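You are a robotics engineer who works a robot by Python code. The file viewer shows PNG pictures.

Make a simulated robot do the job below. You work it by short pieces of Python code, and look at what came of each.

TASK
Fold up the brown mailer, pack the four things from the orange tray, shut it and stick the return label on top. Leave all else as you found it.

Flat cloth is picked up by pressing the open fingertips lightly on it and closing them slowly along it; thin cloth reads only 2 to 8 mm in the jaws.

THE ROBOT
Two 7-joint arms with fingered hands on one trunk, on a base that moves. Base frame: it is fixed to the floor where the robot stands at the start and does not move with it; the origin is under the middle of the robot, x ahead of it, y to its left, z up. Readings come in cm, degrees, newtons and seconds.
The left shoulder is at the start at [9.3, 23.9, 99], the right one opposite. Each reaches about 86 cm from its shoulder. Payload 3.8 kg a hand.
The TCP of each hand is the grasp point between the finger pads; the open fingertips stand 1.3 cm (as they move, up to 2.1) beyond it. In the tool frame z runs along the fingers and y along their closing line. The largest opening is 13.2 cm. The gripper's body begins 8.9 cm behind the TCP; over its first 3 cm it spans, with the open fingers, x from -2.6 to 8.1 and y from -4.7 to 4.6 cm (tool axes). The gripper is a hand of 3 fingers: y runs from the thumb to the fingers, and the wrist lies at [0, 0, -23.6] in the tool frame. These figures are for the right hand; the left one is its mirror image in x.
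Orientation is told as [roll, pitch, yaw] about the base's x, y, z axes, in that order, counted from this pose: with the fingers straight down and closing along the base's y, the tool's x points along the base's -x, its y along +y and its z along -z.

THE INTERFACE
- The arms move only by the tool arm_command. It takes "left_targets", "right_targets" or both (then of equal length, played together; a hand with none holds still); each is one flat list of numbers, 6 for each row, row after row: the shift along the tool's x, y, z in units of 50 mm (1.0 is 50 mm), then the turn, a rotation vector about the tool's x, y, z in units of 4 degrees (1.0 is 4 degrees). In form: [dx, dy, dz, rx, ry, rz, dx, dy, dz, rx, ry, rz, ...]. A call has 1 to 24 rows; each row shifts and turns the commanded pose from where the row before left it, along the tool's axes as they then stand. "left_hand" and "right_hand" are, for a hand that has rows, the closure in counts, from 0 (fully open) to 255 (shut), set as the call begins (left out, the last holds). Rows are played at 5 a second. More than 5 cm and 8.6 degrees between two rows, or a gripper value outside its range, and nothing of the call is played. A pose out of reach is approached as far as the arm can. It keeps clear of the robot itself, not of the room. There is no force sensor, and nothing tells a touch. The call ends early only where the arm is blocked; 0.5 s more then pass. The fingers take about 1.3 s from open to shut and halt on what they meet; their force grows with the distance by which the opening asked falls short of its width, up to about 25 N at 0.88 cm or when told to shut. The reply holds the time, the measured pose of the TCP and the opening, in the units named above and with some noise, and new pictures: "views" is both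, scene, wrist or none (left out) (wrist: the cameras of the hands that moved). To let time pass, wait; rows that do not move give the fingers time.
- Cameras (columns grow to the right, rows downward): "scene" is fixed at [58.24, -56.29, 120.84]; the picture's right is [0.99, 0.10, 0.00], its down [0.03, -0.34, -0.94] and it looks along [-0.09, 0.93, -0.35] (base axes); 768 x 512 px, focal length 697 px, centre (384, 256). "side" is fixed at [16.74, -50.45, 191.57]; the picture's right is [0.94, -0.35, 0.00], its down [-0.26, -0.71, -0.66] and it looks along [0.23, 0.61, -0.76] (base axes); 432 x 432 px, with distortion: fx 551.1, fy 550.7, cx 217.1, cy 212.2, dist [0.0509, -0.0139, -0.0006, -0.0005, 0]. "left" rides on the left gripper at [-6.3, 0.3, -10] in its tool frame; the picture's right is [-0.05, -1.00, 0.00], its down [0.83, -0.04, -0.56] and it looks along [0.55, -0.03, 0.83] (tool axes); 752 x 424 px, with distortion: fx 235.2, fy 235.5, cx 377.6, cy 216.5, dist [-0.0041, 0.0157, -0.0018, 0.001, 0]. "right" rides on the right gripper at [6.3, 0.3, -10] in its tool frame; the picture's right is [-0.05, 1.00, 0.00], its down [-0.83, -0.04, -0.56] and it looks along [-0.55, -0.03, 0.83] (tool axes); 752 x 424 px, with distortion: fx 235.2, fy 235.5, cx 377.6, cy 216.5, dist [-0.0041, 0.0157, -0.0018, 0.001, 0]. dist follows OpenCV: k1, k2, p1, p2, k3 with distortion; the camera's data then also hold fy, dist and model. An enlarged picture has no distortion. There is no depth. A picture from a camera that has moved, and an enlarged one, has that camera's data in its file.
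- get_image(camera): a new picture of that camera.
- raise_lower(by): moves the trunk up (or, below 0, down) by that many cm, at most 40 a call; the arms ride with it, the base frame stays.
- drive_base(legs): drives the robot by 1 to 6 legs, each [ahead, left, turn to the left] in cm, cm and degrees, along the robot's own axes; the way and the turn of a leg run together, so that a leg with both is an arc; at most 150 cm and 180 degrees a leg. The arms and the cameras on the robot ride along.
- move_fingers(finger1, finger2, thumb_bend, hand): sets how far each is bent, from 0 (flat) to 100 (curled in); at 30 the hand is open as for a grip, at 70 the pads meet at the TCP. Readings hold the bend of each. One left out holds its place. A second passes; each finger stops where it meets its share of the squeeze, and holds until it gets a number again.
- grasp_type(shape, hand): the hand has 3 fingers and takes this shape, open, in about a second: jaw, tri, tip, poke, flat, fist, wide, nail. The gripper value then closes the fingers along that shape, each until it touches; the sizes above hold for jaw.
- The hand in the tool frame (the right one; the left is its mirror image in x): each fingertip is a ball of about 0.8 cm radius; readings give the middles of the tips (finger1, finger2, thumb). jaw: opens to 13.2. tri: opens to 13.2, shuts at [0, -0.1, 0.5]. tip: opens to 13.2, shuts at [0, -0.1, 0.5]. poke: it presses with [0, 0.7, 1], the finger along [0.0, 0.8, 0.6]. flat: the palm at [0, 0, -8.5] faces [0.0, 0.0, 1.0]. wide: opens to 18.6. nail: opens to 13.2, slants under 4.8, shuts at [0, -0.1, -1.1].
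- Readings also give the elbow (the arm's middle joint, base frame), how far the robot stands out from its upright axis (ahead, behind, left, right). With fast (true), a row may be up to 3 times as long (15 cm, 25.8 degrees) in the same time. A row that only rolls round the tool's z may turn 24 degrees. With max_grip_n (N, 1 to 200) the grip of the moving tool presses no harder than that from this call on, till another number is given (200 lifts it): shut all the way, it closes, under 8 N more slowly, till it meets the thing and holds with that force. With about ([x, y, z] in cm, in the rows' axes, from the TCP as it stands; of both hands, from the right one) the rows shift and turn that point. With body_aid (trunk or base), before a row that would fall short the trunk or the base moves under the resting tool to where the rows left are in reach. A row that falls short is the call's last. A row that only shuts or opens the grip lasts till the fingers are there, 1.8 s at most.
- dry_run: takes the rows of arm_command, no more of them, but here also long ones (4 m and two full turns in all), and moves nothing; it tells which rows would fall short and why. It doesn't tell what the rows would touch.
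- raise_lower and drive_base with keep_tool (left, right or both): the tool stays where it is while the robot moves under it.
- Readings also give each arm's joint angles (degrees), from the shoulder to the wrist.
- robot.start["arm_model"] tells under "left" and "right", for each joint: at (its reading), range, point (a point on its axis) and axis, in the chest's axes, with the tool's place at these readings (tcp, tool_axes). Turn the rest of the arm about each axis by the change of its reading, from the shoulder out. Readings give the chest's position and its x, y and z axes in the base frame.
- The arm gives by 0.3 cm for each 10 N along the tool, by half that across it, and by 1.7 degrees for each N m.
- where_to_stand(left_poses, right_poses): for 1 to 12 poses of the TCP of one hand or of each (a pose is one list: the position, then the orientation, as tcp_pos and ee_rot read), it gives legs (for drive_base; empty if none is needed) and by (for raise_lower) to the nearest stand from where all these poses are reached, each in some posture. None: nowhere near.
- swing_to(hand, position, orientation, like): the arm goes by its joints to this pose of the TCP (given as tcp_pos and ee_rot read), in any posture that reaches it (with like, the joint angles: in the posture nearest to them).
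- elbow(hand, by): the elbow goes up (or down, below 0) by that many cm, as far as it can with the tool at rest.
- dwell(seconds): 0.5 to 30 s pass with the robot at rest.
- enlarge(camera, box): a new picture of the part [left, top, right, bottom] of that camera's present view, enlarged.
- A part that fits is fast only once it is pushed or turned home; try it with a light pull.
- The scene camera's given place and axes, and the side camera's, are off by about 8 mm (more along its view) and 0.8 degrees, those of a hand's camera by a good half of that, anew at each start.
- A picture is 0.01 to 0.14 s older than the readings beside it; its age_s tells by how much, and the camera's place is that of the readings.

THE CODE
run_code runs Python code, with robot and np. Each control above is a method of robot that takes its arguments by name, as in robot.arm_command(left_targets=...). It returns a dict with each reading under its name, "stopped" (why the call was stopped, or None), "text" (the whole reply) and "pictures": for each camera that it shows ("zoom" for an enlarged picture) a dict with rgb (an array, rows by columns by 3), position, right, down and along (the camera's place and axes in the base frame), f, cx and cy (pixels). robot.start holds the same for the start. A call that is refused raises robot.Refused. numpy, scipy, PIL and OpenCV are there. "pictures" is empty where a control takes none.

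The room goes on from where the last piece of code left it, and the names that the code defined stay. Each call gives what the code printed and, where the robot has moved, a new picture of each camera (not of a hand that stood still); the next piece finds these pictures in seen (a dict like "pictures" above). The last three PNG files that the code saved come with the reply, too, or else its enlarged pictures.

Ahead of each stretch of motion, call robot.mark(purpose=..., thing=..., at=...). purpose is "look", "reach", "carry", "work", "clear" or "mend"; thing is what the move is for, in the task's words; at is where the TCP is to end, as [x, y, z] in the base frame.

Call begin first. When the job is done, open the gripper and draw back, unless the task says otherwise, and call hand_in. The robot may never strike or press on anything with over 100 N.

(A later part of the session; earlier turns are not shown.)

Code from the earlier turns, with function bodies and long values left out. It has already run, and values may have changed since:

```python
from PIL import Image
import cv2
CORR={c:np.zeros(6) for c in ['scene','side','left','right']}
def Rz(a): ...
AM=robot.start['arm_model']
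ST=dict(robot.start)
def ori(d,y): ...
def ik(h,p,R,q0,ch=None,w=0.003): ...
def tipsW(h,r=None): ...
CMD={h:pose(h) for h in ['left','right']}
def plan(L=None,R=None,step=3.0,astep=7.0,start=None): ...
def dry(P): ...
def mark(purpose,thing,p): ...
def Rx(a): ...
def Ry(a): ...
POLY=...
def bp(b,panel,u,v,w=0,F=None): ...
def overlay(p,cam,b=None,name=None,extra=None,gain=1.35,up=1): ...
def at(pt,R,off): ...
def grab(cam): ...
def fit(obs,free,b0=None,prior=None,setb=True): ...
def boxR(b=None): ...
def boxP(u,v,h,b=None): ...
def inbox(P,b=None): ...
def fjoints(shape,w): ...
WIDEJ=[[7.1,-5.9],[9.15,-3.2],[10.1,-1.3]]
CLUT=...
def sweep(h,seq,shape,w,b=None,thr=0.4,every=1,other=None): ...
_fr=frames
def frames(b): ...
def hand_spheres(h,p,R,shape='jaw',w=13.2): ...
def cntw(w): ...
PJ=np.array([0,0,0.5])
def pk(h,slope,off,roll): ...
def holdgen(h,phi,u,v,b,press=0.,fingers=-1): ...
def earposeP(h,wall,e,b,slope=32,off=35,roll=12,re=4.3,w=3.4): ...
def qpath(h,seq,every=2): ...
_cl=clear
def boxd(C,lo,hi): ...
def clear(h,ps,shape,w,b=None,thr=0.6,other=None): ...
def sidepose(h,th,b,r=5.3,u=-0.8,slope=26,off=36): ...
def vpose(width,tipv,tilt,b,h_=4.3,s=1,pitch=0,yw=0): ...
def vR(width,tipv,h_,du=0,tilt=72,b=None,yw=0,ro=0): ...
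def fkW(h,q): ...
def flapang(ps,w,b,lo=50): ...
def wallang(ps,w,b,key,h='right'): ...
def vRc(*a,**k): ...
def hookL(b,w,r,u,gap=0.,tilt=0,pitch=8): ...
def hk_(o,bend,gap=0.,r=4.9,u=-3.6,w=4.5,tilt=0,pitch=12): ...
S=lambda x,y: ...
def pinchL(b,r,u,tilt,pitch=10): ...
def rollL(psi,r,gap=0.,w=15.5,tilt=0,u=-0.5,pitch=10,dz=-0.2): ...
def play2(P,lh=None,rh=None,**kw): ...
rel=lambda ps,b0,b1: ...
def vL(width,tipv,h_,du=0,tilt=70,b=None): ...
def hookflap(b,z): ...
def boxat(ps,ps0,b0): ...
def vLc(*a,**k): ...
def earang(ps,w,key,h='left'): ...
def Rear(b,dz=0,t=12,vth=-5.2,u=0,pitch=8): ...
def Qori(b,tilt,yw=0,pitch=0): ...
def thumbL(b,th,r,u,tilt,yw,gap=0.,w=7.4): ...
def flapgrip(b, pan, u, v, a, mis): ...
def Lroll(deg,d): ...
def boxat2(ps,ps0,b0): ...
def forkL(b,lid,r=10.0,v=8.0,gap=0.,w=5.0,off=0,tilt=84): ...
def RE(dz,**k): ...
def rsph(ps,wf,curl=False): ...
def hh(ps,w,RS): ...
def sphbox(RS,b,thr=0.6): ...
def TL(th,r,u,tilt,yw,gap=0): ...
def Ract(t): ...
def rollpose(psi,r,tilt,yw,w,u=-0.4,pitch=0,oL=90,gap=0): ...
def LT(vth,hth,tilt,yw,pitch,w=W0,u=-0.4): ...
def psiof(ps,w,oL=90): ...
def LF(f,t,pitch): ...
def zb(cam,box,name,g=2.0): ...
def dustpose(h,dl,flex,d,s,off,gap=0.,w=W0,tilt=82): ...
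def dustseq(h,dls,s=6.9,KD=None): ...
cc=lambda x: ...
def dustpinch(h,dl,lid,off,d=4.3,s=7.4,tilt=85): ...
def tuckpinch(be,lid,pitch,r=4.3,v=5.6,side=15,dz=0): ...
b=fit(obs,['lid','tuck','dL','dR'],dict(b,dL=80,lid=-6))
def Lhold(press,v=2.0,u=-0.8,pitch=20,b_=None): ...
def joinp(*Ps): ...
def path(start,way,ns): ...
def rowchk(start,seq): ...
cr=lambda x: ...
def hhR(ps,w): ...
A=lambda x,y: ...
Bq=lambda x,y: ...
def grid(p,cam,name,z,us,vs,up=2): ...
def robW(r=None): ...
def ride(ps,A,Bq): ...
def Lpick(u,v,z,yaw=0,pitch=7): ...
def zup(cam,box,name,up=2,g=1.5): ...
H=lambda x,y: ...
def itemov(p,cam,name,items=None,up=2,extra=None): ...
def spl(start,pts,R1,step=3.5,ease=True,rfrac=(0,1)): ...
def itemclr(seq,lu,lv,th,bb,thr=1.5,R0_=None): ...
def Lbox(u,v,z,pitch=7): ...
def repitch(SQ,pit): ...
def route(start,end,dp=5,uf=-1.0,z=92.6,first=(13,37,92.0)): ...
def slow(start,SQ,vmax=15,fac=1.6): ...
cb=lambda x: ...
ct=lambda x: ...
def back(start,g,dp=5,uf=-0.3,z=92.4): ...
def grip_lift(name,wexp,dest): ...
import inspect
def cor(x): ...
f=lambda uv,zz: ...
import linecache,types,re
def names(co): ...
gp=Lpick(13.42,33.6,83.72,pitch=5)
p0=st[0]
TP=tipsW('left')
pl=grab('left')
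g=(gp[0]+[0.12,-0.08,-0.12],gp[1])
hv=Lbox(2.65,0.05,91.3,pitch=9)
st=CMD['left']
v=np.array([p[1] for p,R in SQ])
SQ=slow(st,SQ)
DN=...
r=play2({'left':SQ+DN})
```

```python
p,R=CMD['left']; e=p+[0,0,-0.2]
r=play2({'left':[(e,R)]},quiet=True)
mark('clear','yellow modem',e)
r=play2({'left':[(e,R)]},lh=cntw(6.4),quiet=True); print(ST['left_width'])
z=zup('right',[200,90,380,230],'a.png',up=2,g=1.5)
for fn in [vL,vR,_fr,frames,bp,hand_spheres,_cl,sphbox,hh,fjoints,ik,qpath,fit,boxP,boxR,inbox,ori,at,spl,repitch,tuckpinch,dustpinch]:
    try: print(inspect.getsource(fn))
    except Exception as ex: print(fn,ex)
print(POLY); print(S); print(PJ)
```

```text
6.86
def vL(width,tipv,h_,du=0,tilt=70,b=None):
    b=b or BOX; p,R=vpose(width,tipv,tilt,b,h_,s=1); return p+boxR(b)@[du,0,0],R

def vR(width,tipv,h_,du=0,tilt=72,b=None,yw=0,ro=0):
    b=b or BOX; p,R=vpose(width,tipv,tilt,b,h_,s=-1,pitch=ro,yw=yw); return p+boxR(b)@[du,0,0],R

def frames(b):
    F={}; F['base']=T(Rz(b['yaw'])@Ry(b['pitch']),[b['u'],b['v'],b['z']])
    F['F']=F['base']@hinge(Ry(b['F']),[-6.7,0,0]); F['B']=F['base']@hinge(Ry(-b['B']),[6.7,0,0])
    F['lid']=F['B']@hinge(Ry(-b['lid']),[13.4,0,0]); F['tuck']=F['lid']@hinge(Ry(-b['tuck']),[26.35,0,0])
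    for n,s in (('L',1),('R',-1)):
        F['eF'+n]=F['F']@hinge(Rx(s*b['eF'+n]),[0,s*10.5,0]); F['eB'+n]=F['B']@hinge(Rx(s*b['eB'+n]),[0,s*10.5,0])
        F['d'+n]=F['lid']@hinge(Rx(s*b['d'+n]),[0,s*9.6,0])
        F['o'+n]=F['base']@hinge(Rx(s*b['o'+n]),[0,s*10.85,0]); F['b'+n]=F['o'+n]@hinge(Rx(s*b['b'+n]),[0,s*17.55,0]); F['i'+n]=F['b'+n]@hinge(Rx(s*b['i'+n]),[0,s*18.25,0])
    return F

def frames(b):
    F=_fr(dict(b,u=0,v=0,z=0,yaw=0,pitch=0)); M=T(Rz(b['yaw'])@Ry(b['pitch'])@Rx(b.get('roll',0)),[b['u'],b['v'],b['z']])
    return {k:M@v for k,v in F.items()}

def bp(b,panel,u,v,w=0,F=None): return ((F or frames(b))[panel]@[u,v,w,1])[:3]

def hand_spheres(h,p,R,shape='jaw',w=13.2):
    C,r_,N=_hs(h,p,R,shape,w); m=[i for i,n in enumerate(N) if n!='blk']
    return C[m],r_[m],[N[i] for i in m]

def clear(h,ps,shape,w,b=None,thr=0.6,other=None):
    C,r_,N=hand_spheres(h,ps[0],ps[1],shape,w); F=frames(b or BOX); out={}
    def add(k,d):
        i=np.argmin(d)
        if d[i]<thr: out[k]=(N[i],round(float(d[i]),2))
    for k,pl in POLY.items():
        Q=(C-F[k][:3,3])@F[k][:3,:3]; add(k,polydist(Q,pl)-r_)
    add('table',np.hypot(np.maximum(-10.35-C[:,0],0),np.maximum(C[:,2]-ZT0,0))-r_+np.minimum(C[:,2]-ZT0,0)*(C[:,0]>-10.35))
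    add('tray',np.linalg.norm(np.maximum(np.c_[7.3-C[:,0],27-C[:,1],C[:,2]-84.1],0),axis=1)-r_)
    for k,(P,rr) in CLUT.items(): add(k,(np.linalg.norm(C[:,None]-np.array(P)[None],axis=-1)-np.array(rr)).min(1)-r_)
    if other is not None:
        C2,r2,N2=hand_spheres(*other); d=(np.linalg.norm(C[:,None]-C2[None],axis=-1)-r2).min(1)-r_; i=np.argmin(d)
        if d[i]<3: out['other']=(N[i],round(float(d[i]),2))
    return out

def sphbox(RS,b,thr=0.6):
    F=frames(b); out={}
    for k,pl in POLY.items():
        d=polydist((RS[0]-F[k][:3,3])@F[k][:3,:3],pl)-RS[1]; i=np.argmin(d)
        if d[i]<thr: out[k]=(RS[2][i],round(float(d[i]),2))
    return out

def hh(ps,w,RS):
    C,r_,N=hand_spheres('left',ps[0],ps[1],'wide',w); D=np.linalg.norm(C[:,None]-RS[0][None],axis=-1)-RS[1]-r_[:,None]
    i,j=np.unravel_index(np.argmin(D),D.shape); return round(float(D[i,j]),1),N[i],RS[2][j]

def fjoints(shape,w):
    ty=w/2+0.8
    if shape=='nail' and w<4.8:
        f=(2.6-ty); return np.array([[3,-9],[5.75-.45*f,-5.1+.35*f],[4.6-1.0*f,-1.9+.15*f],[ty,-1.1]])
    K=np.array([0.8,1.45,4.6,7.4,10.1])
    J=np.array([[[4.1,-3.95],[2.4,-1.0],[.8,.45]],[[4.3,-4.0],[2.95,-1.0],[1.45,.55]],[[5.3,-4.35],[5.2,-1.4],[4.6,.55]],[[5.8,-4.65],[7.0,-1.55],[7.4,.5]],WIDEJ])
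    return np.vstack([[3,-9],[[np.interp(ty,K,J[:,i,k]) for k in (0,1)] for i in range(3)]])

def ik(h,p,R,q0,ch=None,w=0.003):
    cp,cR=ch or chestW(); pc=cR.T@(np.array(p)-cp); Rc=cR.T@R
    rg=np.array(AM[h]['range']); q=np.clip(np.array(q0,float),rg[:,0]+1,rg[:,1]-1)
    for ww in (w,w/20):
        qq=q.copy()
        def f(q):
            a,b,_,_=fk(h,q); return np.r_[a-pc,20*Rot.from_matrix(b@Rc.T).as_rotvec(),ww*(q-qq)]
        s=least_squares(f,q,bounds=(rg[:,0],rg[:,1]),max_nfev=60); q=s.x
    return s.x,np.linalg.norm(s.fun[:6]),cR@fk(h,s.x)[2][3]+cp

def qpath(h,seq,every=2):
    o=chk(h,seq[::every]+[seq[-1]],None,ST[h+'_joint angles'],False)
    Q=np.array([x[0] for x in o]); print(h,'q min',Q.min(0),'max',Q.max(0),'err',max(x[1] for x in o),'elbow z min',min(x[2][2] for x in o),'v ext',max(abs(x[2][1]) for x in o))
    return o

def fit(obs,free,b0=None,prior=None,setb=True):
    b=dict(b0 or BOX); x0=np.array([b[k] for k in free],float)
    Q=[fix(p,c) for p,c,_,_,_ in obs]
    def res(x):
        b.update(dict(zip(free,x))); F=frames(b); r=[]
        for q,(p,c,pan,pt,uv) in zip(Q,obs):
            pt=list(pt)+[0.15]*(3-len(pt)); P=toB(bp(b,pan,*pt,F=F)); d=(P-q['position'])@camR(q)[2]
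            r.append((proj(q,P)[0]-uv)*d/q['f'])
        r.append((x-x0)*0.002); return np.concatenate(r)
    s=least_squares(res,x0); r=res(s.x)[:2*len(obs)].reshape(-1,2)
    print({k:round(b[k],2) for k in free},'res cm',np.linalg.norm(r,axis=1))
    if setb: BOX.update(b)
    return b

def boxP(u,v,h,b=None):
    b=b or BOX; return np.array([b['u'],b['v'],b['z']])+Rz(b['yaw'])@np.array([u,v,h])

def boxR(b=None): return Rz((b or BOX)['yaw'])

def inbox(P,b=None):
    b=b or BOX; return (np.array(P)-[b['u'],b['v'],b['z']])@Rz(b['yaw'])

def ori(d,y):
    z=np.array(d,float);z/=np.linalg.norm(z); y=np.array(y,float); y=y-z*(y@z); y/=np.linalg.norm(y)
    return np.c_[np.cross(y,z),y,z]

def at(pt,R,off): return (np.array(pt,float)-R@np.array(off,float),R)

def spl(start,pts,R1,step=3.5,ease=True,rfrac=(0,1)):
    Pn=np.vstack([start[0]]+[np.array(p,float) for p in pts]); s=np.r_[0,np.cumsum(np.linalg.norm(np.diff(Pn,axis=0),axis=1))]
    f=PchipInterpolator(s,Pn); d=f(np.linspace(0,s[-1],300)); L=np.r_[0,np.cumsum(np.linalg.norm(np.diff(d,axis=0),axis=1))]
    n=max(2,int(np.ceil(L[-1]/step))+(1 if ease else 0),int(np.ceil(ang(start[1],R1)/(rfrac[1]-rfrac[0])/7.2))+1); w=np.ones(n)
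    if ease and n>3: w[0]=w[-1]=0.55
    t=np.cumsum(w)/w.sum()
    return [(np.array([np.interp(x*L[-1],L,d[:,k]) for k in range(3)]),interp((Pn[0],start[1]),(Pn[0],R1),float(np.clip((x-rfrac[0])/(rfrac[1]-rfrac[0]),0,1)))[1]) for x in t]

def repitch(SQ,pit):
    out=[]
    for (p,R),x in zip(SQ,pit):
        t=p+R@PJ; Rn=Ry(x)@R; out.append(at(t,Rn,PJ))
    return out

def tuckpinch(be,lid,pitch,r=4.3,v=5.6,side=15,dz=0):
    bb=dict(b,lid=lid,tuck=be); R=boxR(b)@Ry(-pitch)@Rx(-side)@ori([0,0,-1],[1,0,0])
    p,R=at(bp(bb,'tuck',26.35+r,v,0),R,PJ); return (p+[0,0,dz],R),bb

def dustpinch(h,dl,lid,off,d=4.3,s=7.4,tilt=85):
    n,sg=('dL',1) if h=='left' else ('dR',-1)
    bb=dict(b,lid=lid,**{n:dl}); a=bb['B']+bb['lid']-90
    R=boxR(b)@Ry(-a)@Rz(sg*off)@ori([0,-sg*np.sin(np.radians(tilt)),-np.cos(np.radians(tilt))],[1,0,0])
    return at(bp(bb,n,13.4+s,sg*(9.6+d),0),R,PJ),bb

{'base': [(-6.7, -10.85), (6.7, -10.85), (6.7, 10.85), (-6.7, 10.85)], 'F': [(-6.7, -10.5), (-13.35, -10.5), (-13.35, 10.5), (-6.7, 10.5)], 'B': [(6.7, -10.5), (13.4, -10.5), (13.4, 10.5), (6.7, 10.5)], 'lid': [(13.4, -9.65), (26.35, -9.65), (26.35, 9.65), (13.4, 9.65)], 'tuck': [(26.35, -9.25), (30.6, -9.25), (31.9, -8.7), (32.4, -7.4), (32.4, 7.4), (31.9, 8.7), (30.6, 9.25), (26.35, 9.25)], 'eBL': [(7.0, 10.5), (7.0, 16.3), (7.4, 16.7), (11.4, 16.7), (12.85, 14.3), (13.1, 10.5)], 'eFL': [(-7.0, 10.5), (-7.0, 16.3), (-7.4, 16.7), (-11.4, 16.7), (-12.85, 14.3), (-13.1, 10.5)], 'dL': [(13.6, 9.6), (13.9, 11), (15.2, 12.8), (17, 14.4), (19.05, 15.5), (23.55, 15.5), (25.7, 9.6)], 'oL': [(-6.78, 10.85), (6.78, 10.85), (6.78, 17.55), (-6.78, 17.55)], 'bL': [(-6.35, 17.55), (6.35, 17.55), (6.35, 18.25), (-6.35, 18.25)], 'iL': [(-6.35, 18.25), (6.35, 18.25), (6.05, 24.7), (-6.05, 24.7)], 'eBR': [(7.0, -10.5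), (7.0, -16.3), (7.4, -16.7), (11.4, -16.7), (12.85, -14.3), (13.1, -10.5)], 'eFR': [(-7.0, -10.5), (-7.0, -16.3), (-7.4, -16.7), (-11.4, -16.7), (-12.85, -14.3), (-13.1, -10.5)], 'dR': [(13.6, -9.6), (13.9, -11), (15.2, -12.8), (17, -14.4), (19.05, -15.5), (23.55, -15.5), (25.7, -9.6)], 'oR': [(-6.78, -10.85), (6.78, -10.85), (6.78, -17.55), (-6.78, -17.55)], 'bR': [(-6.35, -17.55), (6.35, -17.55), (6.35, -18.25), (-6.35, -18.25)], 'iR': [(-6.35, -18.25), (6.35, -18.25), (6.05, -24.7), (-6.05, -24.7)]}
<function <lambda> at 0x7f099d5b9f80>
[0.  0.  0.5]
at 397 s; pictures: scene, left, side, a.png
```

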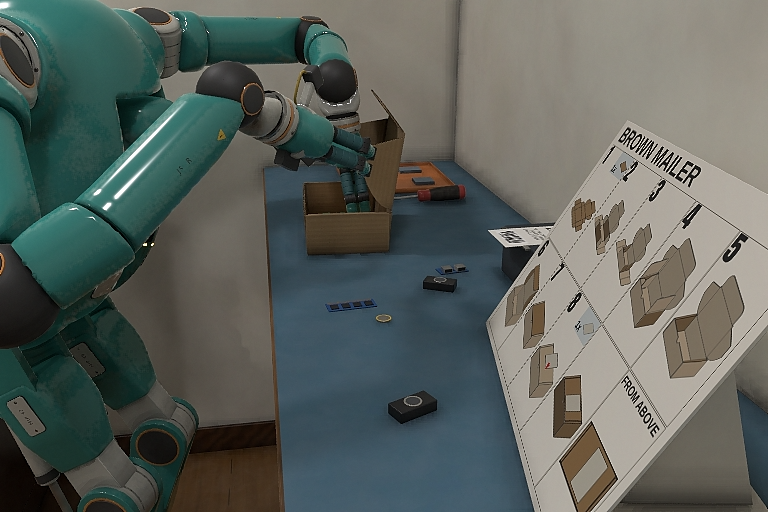

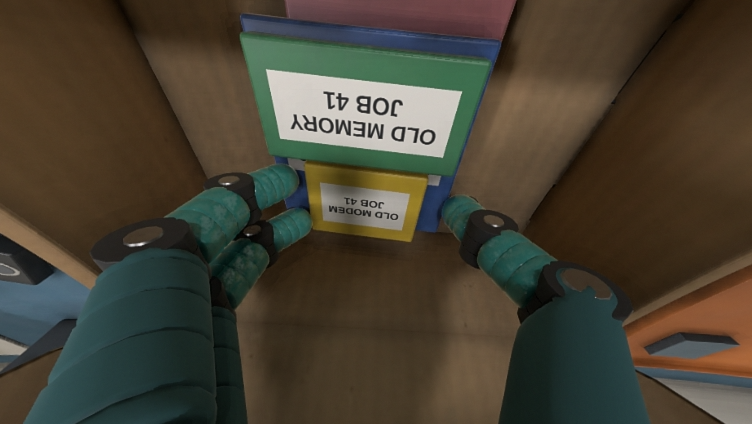

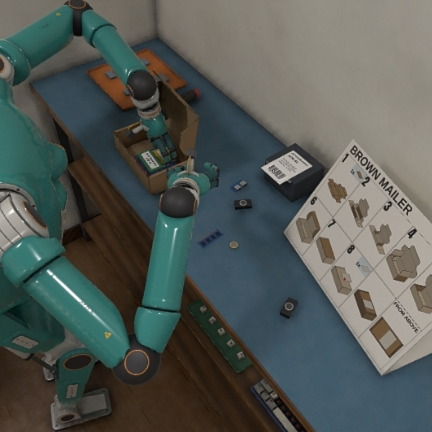

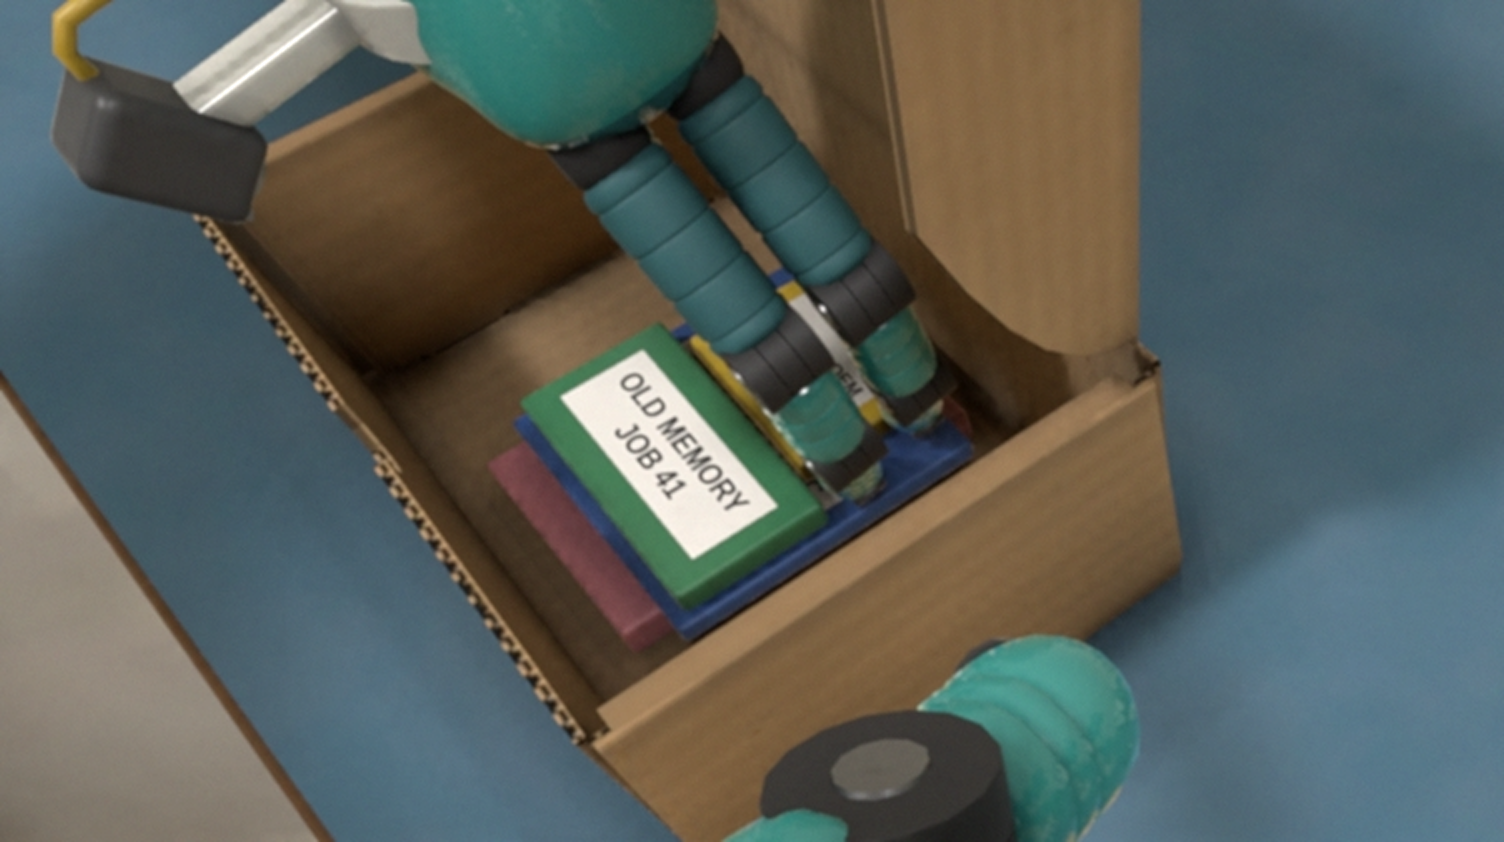

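```python
zs=robot.enlarge(camera='scene',box=[285,80,465,260])['pictures']['zoom']
overlay(zs,'scene',b,'a.png',up=2,gain=1.7)
Image.fromarray(cv2.resize(np.clip(np.asarray(zs['rgb'])*1.7,0,255).astype(np.uint8),None,fx=2,fy=2,interpolation=cv2.INTER_CUBIC)).save('b.png')
print(zs['rgb'].shape)
print(CLUT, CORR)
```

```text
(512, 768, 3)
{'screwdr': ([(11, 21, 82.4), (16, 21.4, 82.7), (21, 21.7, 83.3), (24, 22, 83.6), (27, 22.2, 83.6), (30, 22.4, 83.6)], [0.4, 0.4, 1.3, 1.6, 1.7, 1.6]), 'block': ([(12.8, -25, 82.7), (15, -26, 82.7)], [1.6, 1.6]), 'pcb': ([(16, -19.5, 82.4), (19, -19.5, 82.4)], [1.2, 1.2]), 'ram': ([(-2, -30.7, 81.2), (0, -30.5, 81.2), (3, -30.2, 81.2)], [1.4, 1.4, 1.4])} {'scene': array([-0.21, -0.66, -0.22,  0.16, -0.88,  0.82]), 'side': array([-0.29, -0.45,  0.09, -0.29, -0.19,  0.19]), 'left': array([-0.13, -0.35,  0.06, -0.17,  0.02,  0.61]), 'right': array([-0.08, -0.19, -0.06, -0.7 , -0.3 , -0.68])}
at 397 s; pictures: a.png, b.png
```

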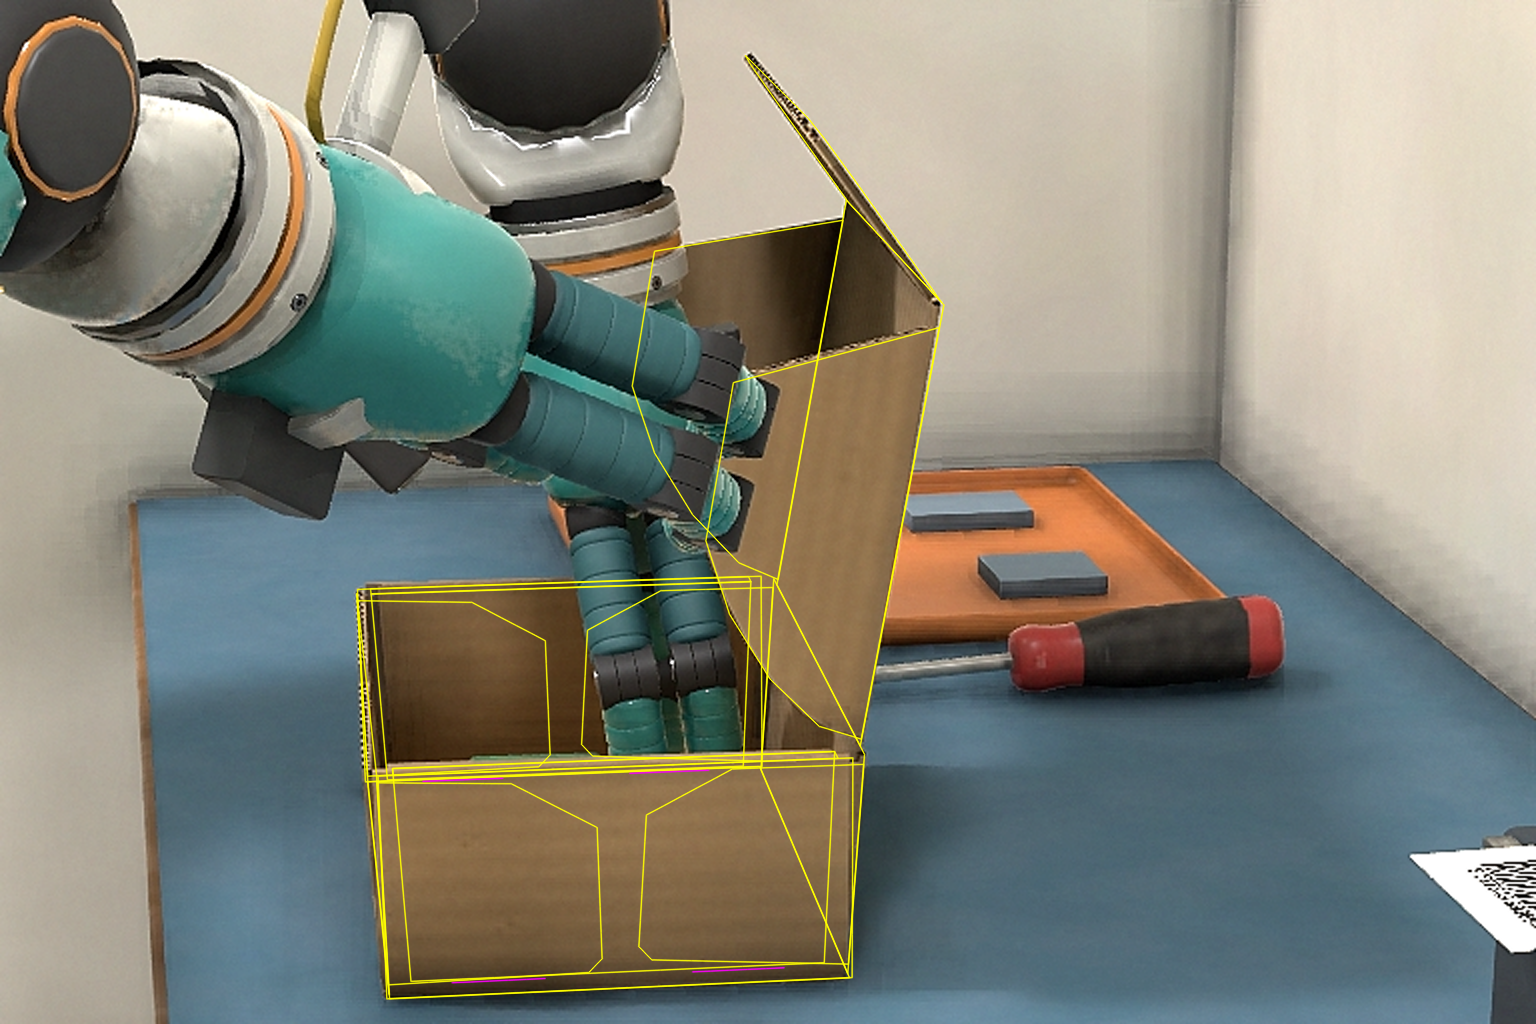

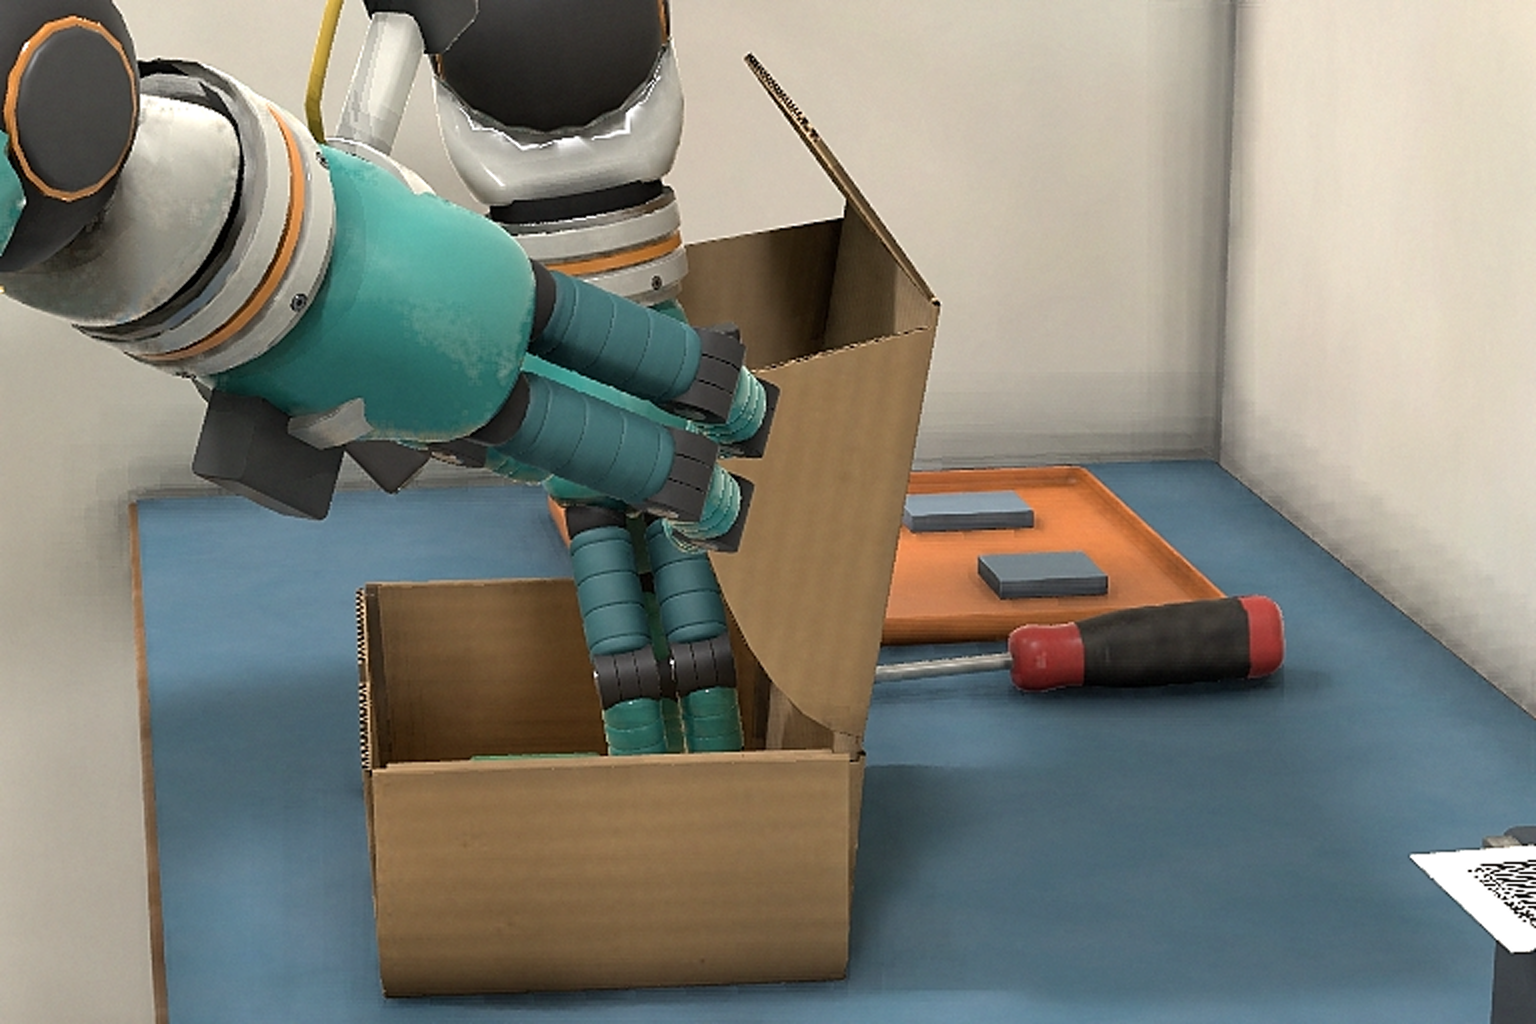

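```python
def bab(al,be,b0=None,**kw):
    b0=b0 or b; d=float(np.interp(al,[45,60,72],[87,84,76])); return dict(b0,lid=180-al-b0['B'],tuck=be,dL=d,dR=d,**kw)
def Rori(pitch,side,b0=None): return boxR(b0 or b)@Ry(-pitch)@Rx(side)@ori([0,0,-1],[1,0,0])
def THW(w): J=fjoints('wide',w); return np.array([0,-J[3,0]-0.1,J[3,1]])
def thpose(al,be,r,pitch,side,v=6.5,off=0.94,w=4.0,b0=None):
    bb=bab(al,be,b0); return at(bp(bb,'tuck',26.35+r,v,-off),Rori(pitch,side,b0),THW(w)),bb
KEY=np.array([[100.3,46,8],[90,51,12],[75,57,18],[60,65,25],[48,73,31],[40,82,36],[34,94,40],[30,103,43],[25,104,45],[20,102,45]],float)
def arc(KEY,r0,side,v=6.5,w=4.0):
    out=[];r=r0
    for i,(al,be,pit) in enumerate(KEY):
        if i: r-=0.8*np.radians((KEY[i-1,0]-KEY[i-1,1])-(al-be)-(pit-KEY[i-1,2]))
        ps,bb=thpose(al,be,r,pit,side,v,w=w); out.append((ps,bb,r))
    return out
HL=vL(14.6,8.8,4.3,du=0.1)
for side in (20,35):
    A=arc(KEY,4.9,side); print('side',side)
    q0=ST['right_joint angles']
    for (ps,bb,r),k in zip(A,KEY):
        q0,e_,el=ik('right',ps[0],ps[1],q0)
        tip=inbox(bp(bb,'tuck',32.4,0,-0.14),b)
        print(k,round(r,2),'tip',tip[[0,2]].round(1),q0.round(0),round(e_,2),el.round(0),clear('right',ps,'wide',4.0,bb,0.5,('left',HL[0],HL[1],'wide',14.6)))
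print(AM['right']['range'])
```

```text
side 20
[100.3  46.    8. ] 4.9 tip [ 6.1 24.4] [117.  -1. -37.  44.  71. -94.  52.] 0.0 [-10. -20. 118.] {'tuck': ('th_d', -0.26)}
[90. 51. 12.] 4.74 tip [ 2.6 23.5] [110.   3. -39.  65.  68. -96.  63.] 0.0 [ -9. -23. 115.] {'tuck': ('th_d', -0.04)}
[75. 57. 18.] 4.53 tip [-1.9 21.2] [104.   5. -42.  85.  63. -98.  74.] 0.0 [ -9. -25. 111.] {'tuck': ('th_tip', 0.06)}
[60. 65. 25.] 4.31 tip [-5.3 17.5] [ 99.   6. -48. 100.  55. -98.  82.] 0.0 [ -9. -26. 109.] {'tuck': ('th_tip', 0.03)}
[48. 73. 31.] 4.11 tip [-7.  13.9] [ 95.   7. -54. 109.  47. -98.  87.] 0.0 [ -9. -27. 106.] {'tuck': ('th_tip', 0.01)}
[40. 82. 36.] 3.95 tip [-7.3 11.1] [ 93.   7. -60. 113.  39. -97.  90.] 0.0 [-10. -27. 105.] {'tuck': ('th_tip', -0.01)}
[34. 94. 40.] 3.75 tip [-6.7  8.8] [ 92.   8. -65. 115.  33. -96.  92.] 0.0 [-10. -28. 104.] {'tuck': ('th_tip', -0.03)}
[ 30. 103.  43.] 3.61 tip [-6.   7.4] [ 91.   8. -68. 116.  29. -95.  93.] 0.0 [-10. -28. 104.] {'tuck': ('th_tip', -0.05)}
[ 25. 104.  45.] 3.56 tip [-5.9  6.2] [ 90.   8. -71. 116.  25. -94.  94.] 0.0 [-11. -28. 103.] {'tuck': ('th_tip', -0.06)}
[ 20. 102.  45.] 3.51 tip [-6.   5.1] [ 89.   8. -72. 116.  24. -94.  95.] 0.0 [-11. -28. 102.] {'F': ('th_tip', 0.33), 'lid': ('f2_tip', 0.42), 'tuck': ('th_tip', -0.06), 'other': ('th_d', 2.84)}
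side 35
[100.3  46.    8. ] 4.9 tip [ 6.1 24.4] [106.   5. -35.  59.  76. -86.  53.] 0.0 [ -9. -25. 113.] {'tuck': ('th_d', -0.45)}
[90. 51. 12.] 4.74 tip [ 2.6 23.5] [101.   8. -37.  75.  72. -86.  62.] 0.0 [ -9. -27. 110.] {'tuck': ('th_d', -0.23)}
[75. 57. 18.] 4.53 tip [-1.9 21.2] [ 95.  11. -40.  93.  66. -86.  71.] 0.0 [ -9. -30. 107.] {'tuck': ('th_tip', 0.06)}
[60. 65. 25.] 4.31 tip [-5.3 17.5] [ 90.  12. -45. 107.  56. -85.  77.] 0.0 [-10. -31. 104.] {'tuck': ('th_tip', 0.03)}
[48. 73. 31.] 4.11 tip [-7.  13.9] [ 85.  13. -51. 115.  46. -84.  80.] 0.0 [-11. -32. 102.] {'tuck': ('th_tip', 0.01)}
[40. 82. 36.] 3.95 tip [-7.3 11.1] [ 82.  13. -56. 119.  38. -83.  81.] 0.0 [-12. -32. 100.] {'tuck': ('th_tip', -0.01)}
[34. 94. 40.] 3.75 tip [-6.7  8.8] [ 80.  14. -60. 121.  31. -80.  81.] 0.0 [-13. -33.  99.] {'tuck': ('th_tip', -0.03)}
[ 30. 103.  43.] 3.61 tip [-6.   7.4] [ 79.  15. -62. 121.  26. -79.  81.] 0.0 [-13. -33.  98.] {'tuck': ('th_tip', -0.05)}
[ 25. 104.  45.] 3.56 tip [-5.9  6.2] [ 77.  15. -65. 122.  22. -78.  82.] 0.0 [-14. -34.  97.] {'tuck': ('th_tip', -0.06)}
[ 20. 102.  45.] 3.51 tip [-6.   5.1] [ 76.  15. -66. 121.  20. -77.  82.] 0.0 [-14. -34.  97.] {'F': ('th_d', 0.3), 'lid': ('f2_tip', 0.3), 'tuck': ('th_tip', -0.06), 'other': ('th_tip', 2.93)}
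[[-66.0, 170.0], [-23.0, 147.0], [-147.0, 147.0], [2.0, 144.0], [-164.0, 164.0], [-115.0, 115.0], [-172.0, 172.0]]
at 397 s; pictures: none, as the robot has not moved
```

```python
st=CMD['left']
HL=vL(14.6,8.9,4.3,du=0.15); PRE=vL(16.4,13.6,4.8,du=0.15)
R0=Lbox(0,0,0,pitch=1)[1]
A1=[cb(Lbox(2.55,0.05,86.0,pitch=8)),cb(Lbox(2.0,0.05,88.2,pitch=8)),cb(Lbox(0.7,0.4,90.9,pitch=7))]
A2=spl(A1[-1],[(1.6,4.8,92.6),(0.0,10.5,93.0),(0.0,14,93.1)],R0,step=3.0,ease=False)
A3=spl(A2[-1],[(1.0,19.5,93.0),(2.8,22.0,91.6),(3.8,20.0,88.9),PRE[0]],PRE[1],step=3.0,ease=False)
n=len(A3); k=7
wl=[6.9]*(len(A1)+len(A2)+k)+list(np.minimum(6.9+2.3*np.arange(1,n-k+1),16.4))
SQ=A1+A2+A3
for (p,R),w_ in zip(SQ,wl): print(p.round(1),R[:,2].round(2),R[:,1].round(2),round(w_,1),clear('left',(p,R),'wide',w_,b,2.2))
IN=plan([HL],None,step=1.2,start={'left':PRE})['left']
sweep('left',IN,'wide',16.4,b,1.0); print(clear('left',HL,'wide',14.6,b,1.0))
print(rowchk(st,SQ+IN),len(SQ))
o=qpath('left',SQ+IN)
r=dry({'left':SQ+IN})
```

```text
[ 5.7  1.5 86.3] [ 0.14 -0.   -0.99] [-0.04 -1.    0.  ] 6.9 {}
[ 5.1  1.5 88.5] [ 0.14 -0.   -0.99] [-0.04 -1.    0.  ] 6.9 {}
[ 3.8  1.9 91.2] [ 0.12 -0.   -0.99] [-0.04 -1.    0.  ] 6.9 {}
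[ 2.2  3.7 92.3] [ 0.1  -0.   -0.99] [-0.04 -1.   -0.  ] 6.9 {}
[ 1.   6.1 92.7] [ 0.08 -0.   -1.  ] [-0.04 -1.   -0.  ] 6.9 {}
[ 0.2  8.6 92.9] [ 0.06 -0.   -1.  ] [-0.04 -1.   -0.  ] 6.9 {}
[ 0.  11.3 93. ] [ 0.04 -0.   -1.  ] [-0.04 -1.   -0.  ] 6.9 {}
[ 0.  14.  93.1] [ 0.02 -0.   -1.  ] [-0.04 -1.   -0.  ] 6.9 {}
[ 0.  15.1 93.1] [-0.04 -0.06 -1.  ] [ 0.04 -1.    0.05] 6.9 {}
[ 0.2 16.2 93.1] [-0.09 -0.12 -0.99] [ 0.13 -0.99  0.1 ] 6.9 {}
[ 0.4 17.3 93.1] [-0.14 -0.18 -0.97] [ 0.21 -0.97  0.15] 6.9 {'dL': ('f2_m', 2.08)}
[ 0.6 18.3 93. ] [-0.18 -0.24 -0.95] [ 0.3  -0.94  0.18] 6.9 {'dL': ('f2_d', 2.17)}
[ 1.  19.4 93. ] [-0.21 -0.31 -0.93] [ 0.38 -0.9   0.21] 6.9 {}
[ 1.4 20.4 92.8] [-0.24 -0.38 -0.9 ] [ 0.47 -0.85  0.24] 6.9 {}
[ 2.  21.3 92.4] [-0.25 -0.44 -0.86] [ 0.55 -0.8   0.25] 6.9 {}
[ 2.6 21.9 91.8] [-0.27 -0.51 -0.82] [ 0.62 -0.74  0.26] 9.2 {}
[ 3.2 21.8 91. ] [-0.27 -0.58 -0.77] [ 0.69 -0.67  0.26] 11.5 {}
[ 3.5 21.2 90.1] [-0.26 -0.64 -0.72] [ 0.76 -0.6   0.25] 13.8 {}
[ 3.7 20.5 89.3] [-0.25 -0.7  -0.67] [ 0.82 -0.53  0.24] 16.1 {}
[ 3.8 19.6 88.6] [-0.23 -0.75 -0.62] [ 0.87 -0.45  0.21] 16.4 {}
[ 3.8 18.7 88.1] [-0.21 -0.8  -0.56] [ 0.91 -0.36  0.18] 16.4 {}
[ 3.8 17.7 87.6] [-0.17 -0.84 -0.51] [ 0.95 -0.28  0.15] 16.4 {}
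[ 3.8 16.6 87.2] [-0.13 -0.88 -0.45] [ 0.97 -0.2   0.1 ] 16.4 {}
[ 3.8 15.5 87. ] [-0.09 -0.91 -0.4 ] [ 0.99 -0.12  0.05] 16.4 {}
[ 3.8 14.5 86.8] [-0.03 -0.94 -0.34] [ 1.   -0.04  0.  ] 16.4 {}
   left 2 {'F': ('th_d', 0.92), 'B': ('f1_d', 0.68), 'eBL': ('f1_d', 0.68), 'eFL': ('th_d', 0.92), 'oL': ('th_d', 0.66)}
   left 3 {'F': ('th_d', 0.21), 'B': ('f1_d', 0.1), 'lid': ('f1_d', 0.57), 'eBL': ('f1_d', 0.1), 'eFL': ('th_d', 0.21), 'dL': ('f1_d', 0.63), 'oL': ('th_d', 0.07), 'bL': ('f1_m', 0.69), 'iL': ('th_d', 0.83)}
{'F': ('th_d', -0.67), 'B': ('f1_d', -0.66), 'lid': ('f1_d', -0.17), 'eBL': ('f1_d', -0.65), 'eFL': ('th_d', -0.67), 'dL': ('f1_d', -0.04), 'oL': ('th_d', -0.72), 'bL': ('f1_m', -0.06), 'iL': ('th_d', -0.05)}
(np.float64(3.0), np.float64(6.5)) 25
left q min [ 11.  65. -84. 100.  78. -86. -39.] max [ 97. 109. -22. 136. 164. -48.   2.] err 0.0 elbow z min 108.0 v ext 48.0
every row is in reach
left fingertips at the last pose, as now bent (base frame): [[43.4, 71.5, 87.5], [42.6, 72.3, 85.2], [34.7, 70.1, 86.4]]
at 397 s; pictures: scene, side
```

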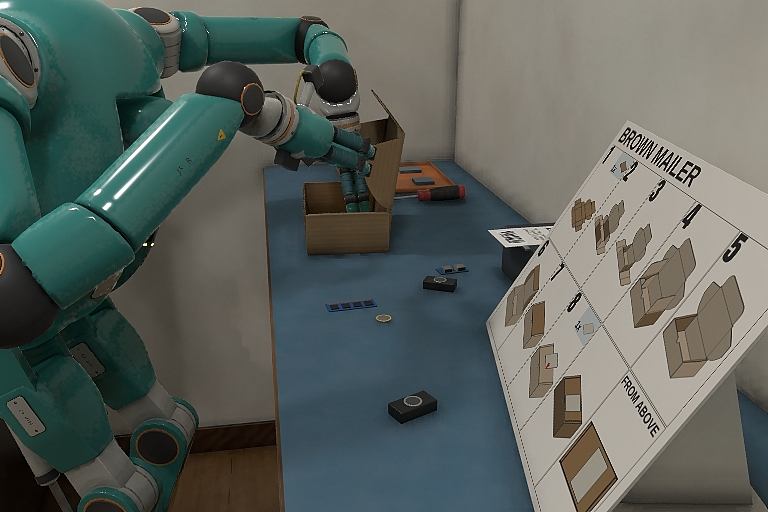

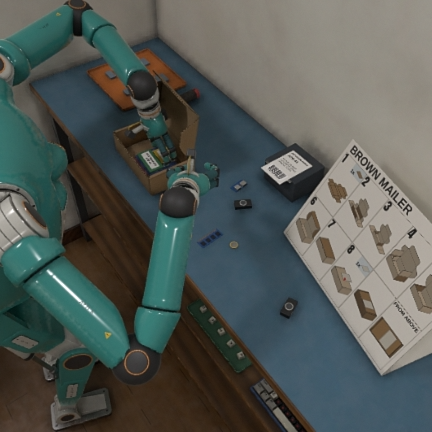

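```python
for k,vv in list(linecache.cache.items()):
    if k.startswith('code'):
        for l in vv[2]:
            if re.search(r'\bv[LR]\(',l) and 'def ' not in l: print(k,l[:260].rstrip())
print(WIDEJ)
for w_ in (14.6,15.2,15.8,16.4):
    print(w_,fjoints('wide',w_).round(2).tolist())
    for tv in (8.4,8.9,9.4): 
        c=clear('left',vL(w_,tv,4.3,du=0.1),'wide',w_,b,1.0); print('   ',tv,{k:c[k] for k in c if k in('F','B','oL','lid')})
```

```text
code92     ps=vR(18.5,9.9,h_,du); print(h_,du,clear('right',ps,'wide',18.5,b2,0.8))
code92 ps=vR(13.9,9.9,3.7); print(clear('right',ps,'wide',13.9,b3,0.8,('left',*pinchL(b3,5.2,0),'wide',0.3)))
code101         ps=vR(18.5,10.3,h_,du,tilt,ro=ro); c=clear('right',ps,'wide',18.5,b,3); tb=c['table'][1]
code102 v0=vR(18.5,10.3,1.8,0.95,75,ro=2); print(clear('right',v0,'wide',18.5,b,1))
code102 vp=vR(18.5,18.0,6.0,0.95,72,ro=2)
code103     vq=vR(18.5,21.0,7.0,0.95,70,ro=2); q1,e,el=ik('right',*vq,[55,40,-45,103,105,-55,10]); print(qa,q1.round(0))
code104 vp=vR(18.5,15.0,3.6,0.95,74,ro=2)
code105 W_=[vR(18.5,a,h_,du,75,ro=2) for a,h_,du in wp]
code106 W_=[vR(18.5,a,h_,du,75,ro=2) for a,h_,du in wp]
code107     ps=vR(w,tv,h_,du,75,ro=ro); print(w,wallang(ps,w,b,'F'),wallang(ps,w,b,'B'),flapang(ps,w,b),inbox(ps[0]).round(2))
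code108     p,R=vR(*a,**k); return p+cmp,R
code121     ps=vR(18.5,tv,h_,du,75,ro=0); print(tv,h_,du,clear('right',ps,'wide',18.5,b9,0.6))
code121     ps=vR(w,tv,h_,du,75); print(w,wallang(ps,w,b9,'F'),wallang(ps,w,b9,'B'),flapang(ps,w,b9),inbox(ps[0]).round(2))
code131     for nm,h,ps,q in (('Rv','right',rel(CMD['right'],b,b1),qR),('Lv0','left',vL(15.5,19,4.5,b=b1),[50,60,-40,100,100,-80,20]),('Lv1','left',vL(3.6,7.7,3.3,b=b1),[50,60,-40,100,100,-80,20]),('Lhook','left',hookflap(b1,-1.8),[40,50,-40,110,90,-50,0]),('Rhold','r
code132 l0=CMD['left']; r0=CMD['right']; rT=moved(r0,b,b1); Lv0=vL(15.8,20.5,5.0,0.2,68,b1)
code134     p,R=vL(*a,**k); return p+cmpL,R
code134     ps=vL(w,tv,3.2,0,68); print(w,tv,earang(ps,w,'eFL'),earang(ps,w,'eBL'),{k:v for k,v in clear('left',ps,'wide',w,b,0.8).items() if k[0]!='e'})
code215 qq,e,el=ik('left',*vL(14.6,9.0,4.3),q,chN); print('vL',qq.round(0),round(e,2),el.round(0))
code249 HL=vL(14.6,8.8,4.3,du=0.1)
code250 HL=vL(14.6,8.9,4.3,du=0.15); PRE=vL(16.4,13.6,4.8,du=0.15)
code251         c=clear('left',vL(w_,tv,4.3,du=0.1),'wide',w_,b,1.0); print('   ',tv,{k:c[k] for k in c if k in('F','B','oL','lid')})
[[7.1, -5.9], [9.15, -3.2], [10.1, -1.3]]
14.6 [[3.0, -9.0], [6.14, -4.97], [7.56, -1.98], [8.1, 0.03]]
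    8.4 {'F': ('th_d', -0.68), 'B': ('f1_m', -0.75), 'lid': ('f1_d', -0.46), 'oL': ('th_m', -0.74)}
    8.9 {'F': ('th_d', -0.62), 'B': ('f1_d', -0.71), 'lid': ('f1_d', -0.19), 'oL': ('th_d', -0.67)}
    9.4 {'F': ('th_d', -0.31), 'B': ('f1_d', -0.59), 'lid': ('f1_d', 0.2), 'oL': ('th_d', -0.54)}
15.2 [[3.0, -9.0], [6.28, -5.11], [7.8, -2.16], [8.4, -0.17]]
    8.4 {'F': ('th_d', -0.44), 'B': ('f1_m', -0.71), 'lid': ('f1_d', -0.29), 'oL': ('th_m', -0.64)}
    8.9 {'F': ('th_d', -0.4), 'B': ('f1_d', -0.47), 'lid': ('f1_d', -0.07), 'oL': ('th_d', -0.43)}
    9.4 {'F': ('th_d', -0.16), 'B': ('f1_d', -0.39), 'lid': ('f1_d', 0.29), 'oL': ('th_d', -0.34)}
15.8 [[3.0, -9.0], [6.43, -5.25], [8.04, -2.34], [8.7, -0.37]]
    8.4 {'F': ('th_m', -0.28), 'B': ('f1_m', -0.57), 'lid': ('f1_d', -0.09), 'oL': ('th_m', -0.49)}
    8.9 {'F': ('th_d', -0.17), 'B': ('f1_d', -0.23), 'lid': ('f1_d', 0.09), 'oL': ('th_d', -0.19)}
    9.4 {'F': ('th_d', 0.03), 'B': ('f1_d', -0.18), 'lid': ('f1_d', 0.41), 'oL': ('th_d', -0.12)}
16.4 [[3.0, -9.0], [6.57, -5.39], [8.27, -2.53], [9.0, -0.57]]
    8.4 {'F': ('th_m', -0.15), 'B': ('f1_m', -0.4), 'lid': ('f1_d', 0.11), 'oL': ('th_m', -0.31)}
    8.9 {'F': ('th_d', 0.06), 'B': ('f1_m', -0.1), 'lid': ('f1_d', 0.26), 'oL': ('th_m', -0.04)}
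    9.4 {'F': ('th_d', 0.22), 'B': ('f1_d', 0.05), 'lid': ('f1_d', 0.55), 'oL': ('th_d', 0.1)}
at 397 s; pictures: none, as the robot has not moved
```

```python
HL=vL(16.0,8.9,3.5,du=0.05); PRE=(HL[0]-HL[1][:,2]*5.0,HL[1])
A3=spl(A2[-1],[(0.8,19.8,93.0),(2.6,22.6,91.6),(3.7,20.6,89.2),PRE[0]],PRE[1],step=3.0,ease=False)
n=len(A3); k=7
wl=[6.9]*(len(A1)+len(A2)+k)+list(np.minimum(6.9+2.6*np.arange(1,n-k+1),18))
SQ=A1+A2+A3
sweep('left',SQ,'wide',wl,b,2.0)
IN=plan([HL],None,step=1.2,start={'left':PRE})['left']
sweep('left',IN,'wide',18,b,0.8); print(rowchk(st,SQ+IN),len(SQ))
r=dry({'left':SQ}); assert 'every row is in reach' in r['text']
m=len(A1)+len(A2)
mark('clear','yellow modem',SQ[m-1][0])
r=play2({'left':SQ[:m+k]})
pl=grab('left'); overlay(pl,'left',b,'a.png',up=2)
```

```text
left 4 {'B': ('f1_m', 0.67), 'eBL': ('f1_m', 0.67), 'oL': ('f1_m', 0.7)}
(np.float64(3.0), np.float64(6.5)) 25
every row is in reach
left fingertips at the last pose, as now bent (base frame): [[42.3, 75.6, 88.2], [41.6, 76.4, 86.0], [33.6, 74.3, 87.2]]
left p [ 1.87 21.67 92.63] z [-0.25 -0.45 -0.86] y [ 0.54 -0.8   0.25] w 6.37 q [ 79. 110. -75. 112. 134. -69. -35.] elb [-17.  46. 123.]
right p [  1.04 -23.91 100.96] z [ 0.6   0.65 -0.46] y [ 0.73 -0.68  0.  ] w 3.57 q [ 42.  55.  -9. 132.  77. -60.  87.] elb [-33. -55.  96.]
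 err left [0.2  0.01 0.15] 0.2
at 401 s; pictures: scene, left, side, a.png
```

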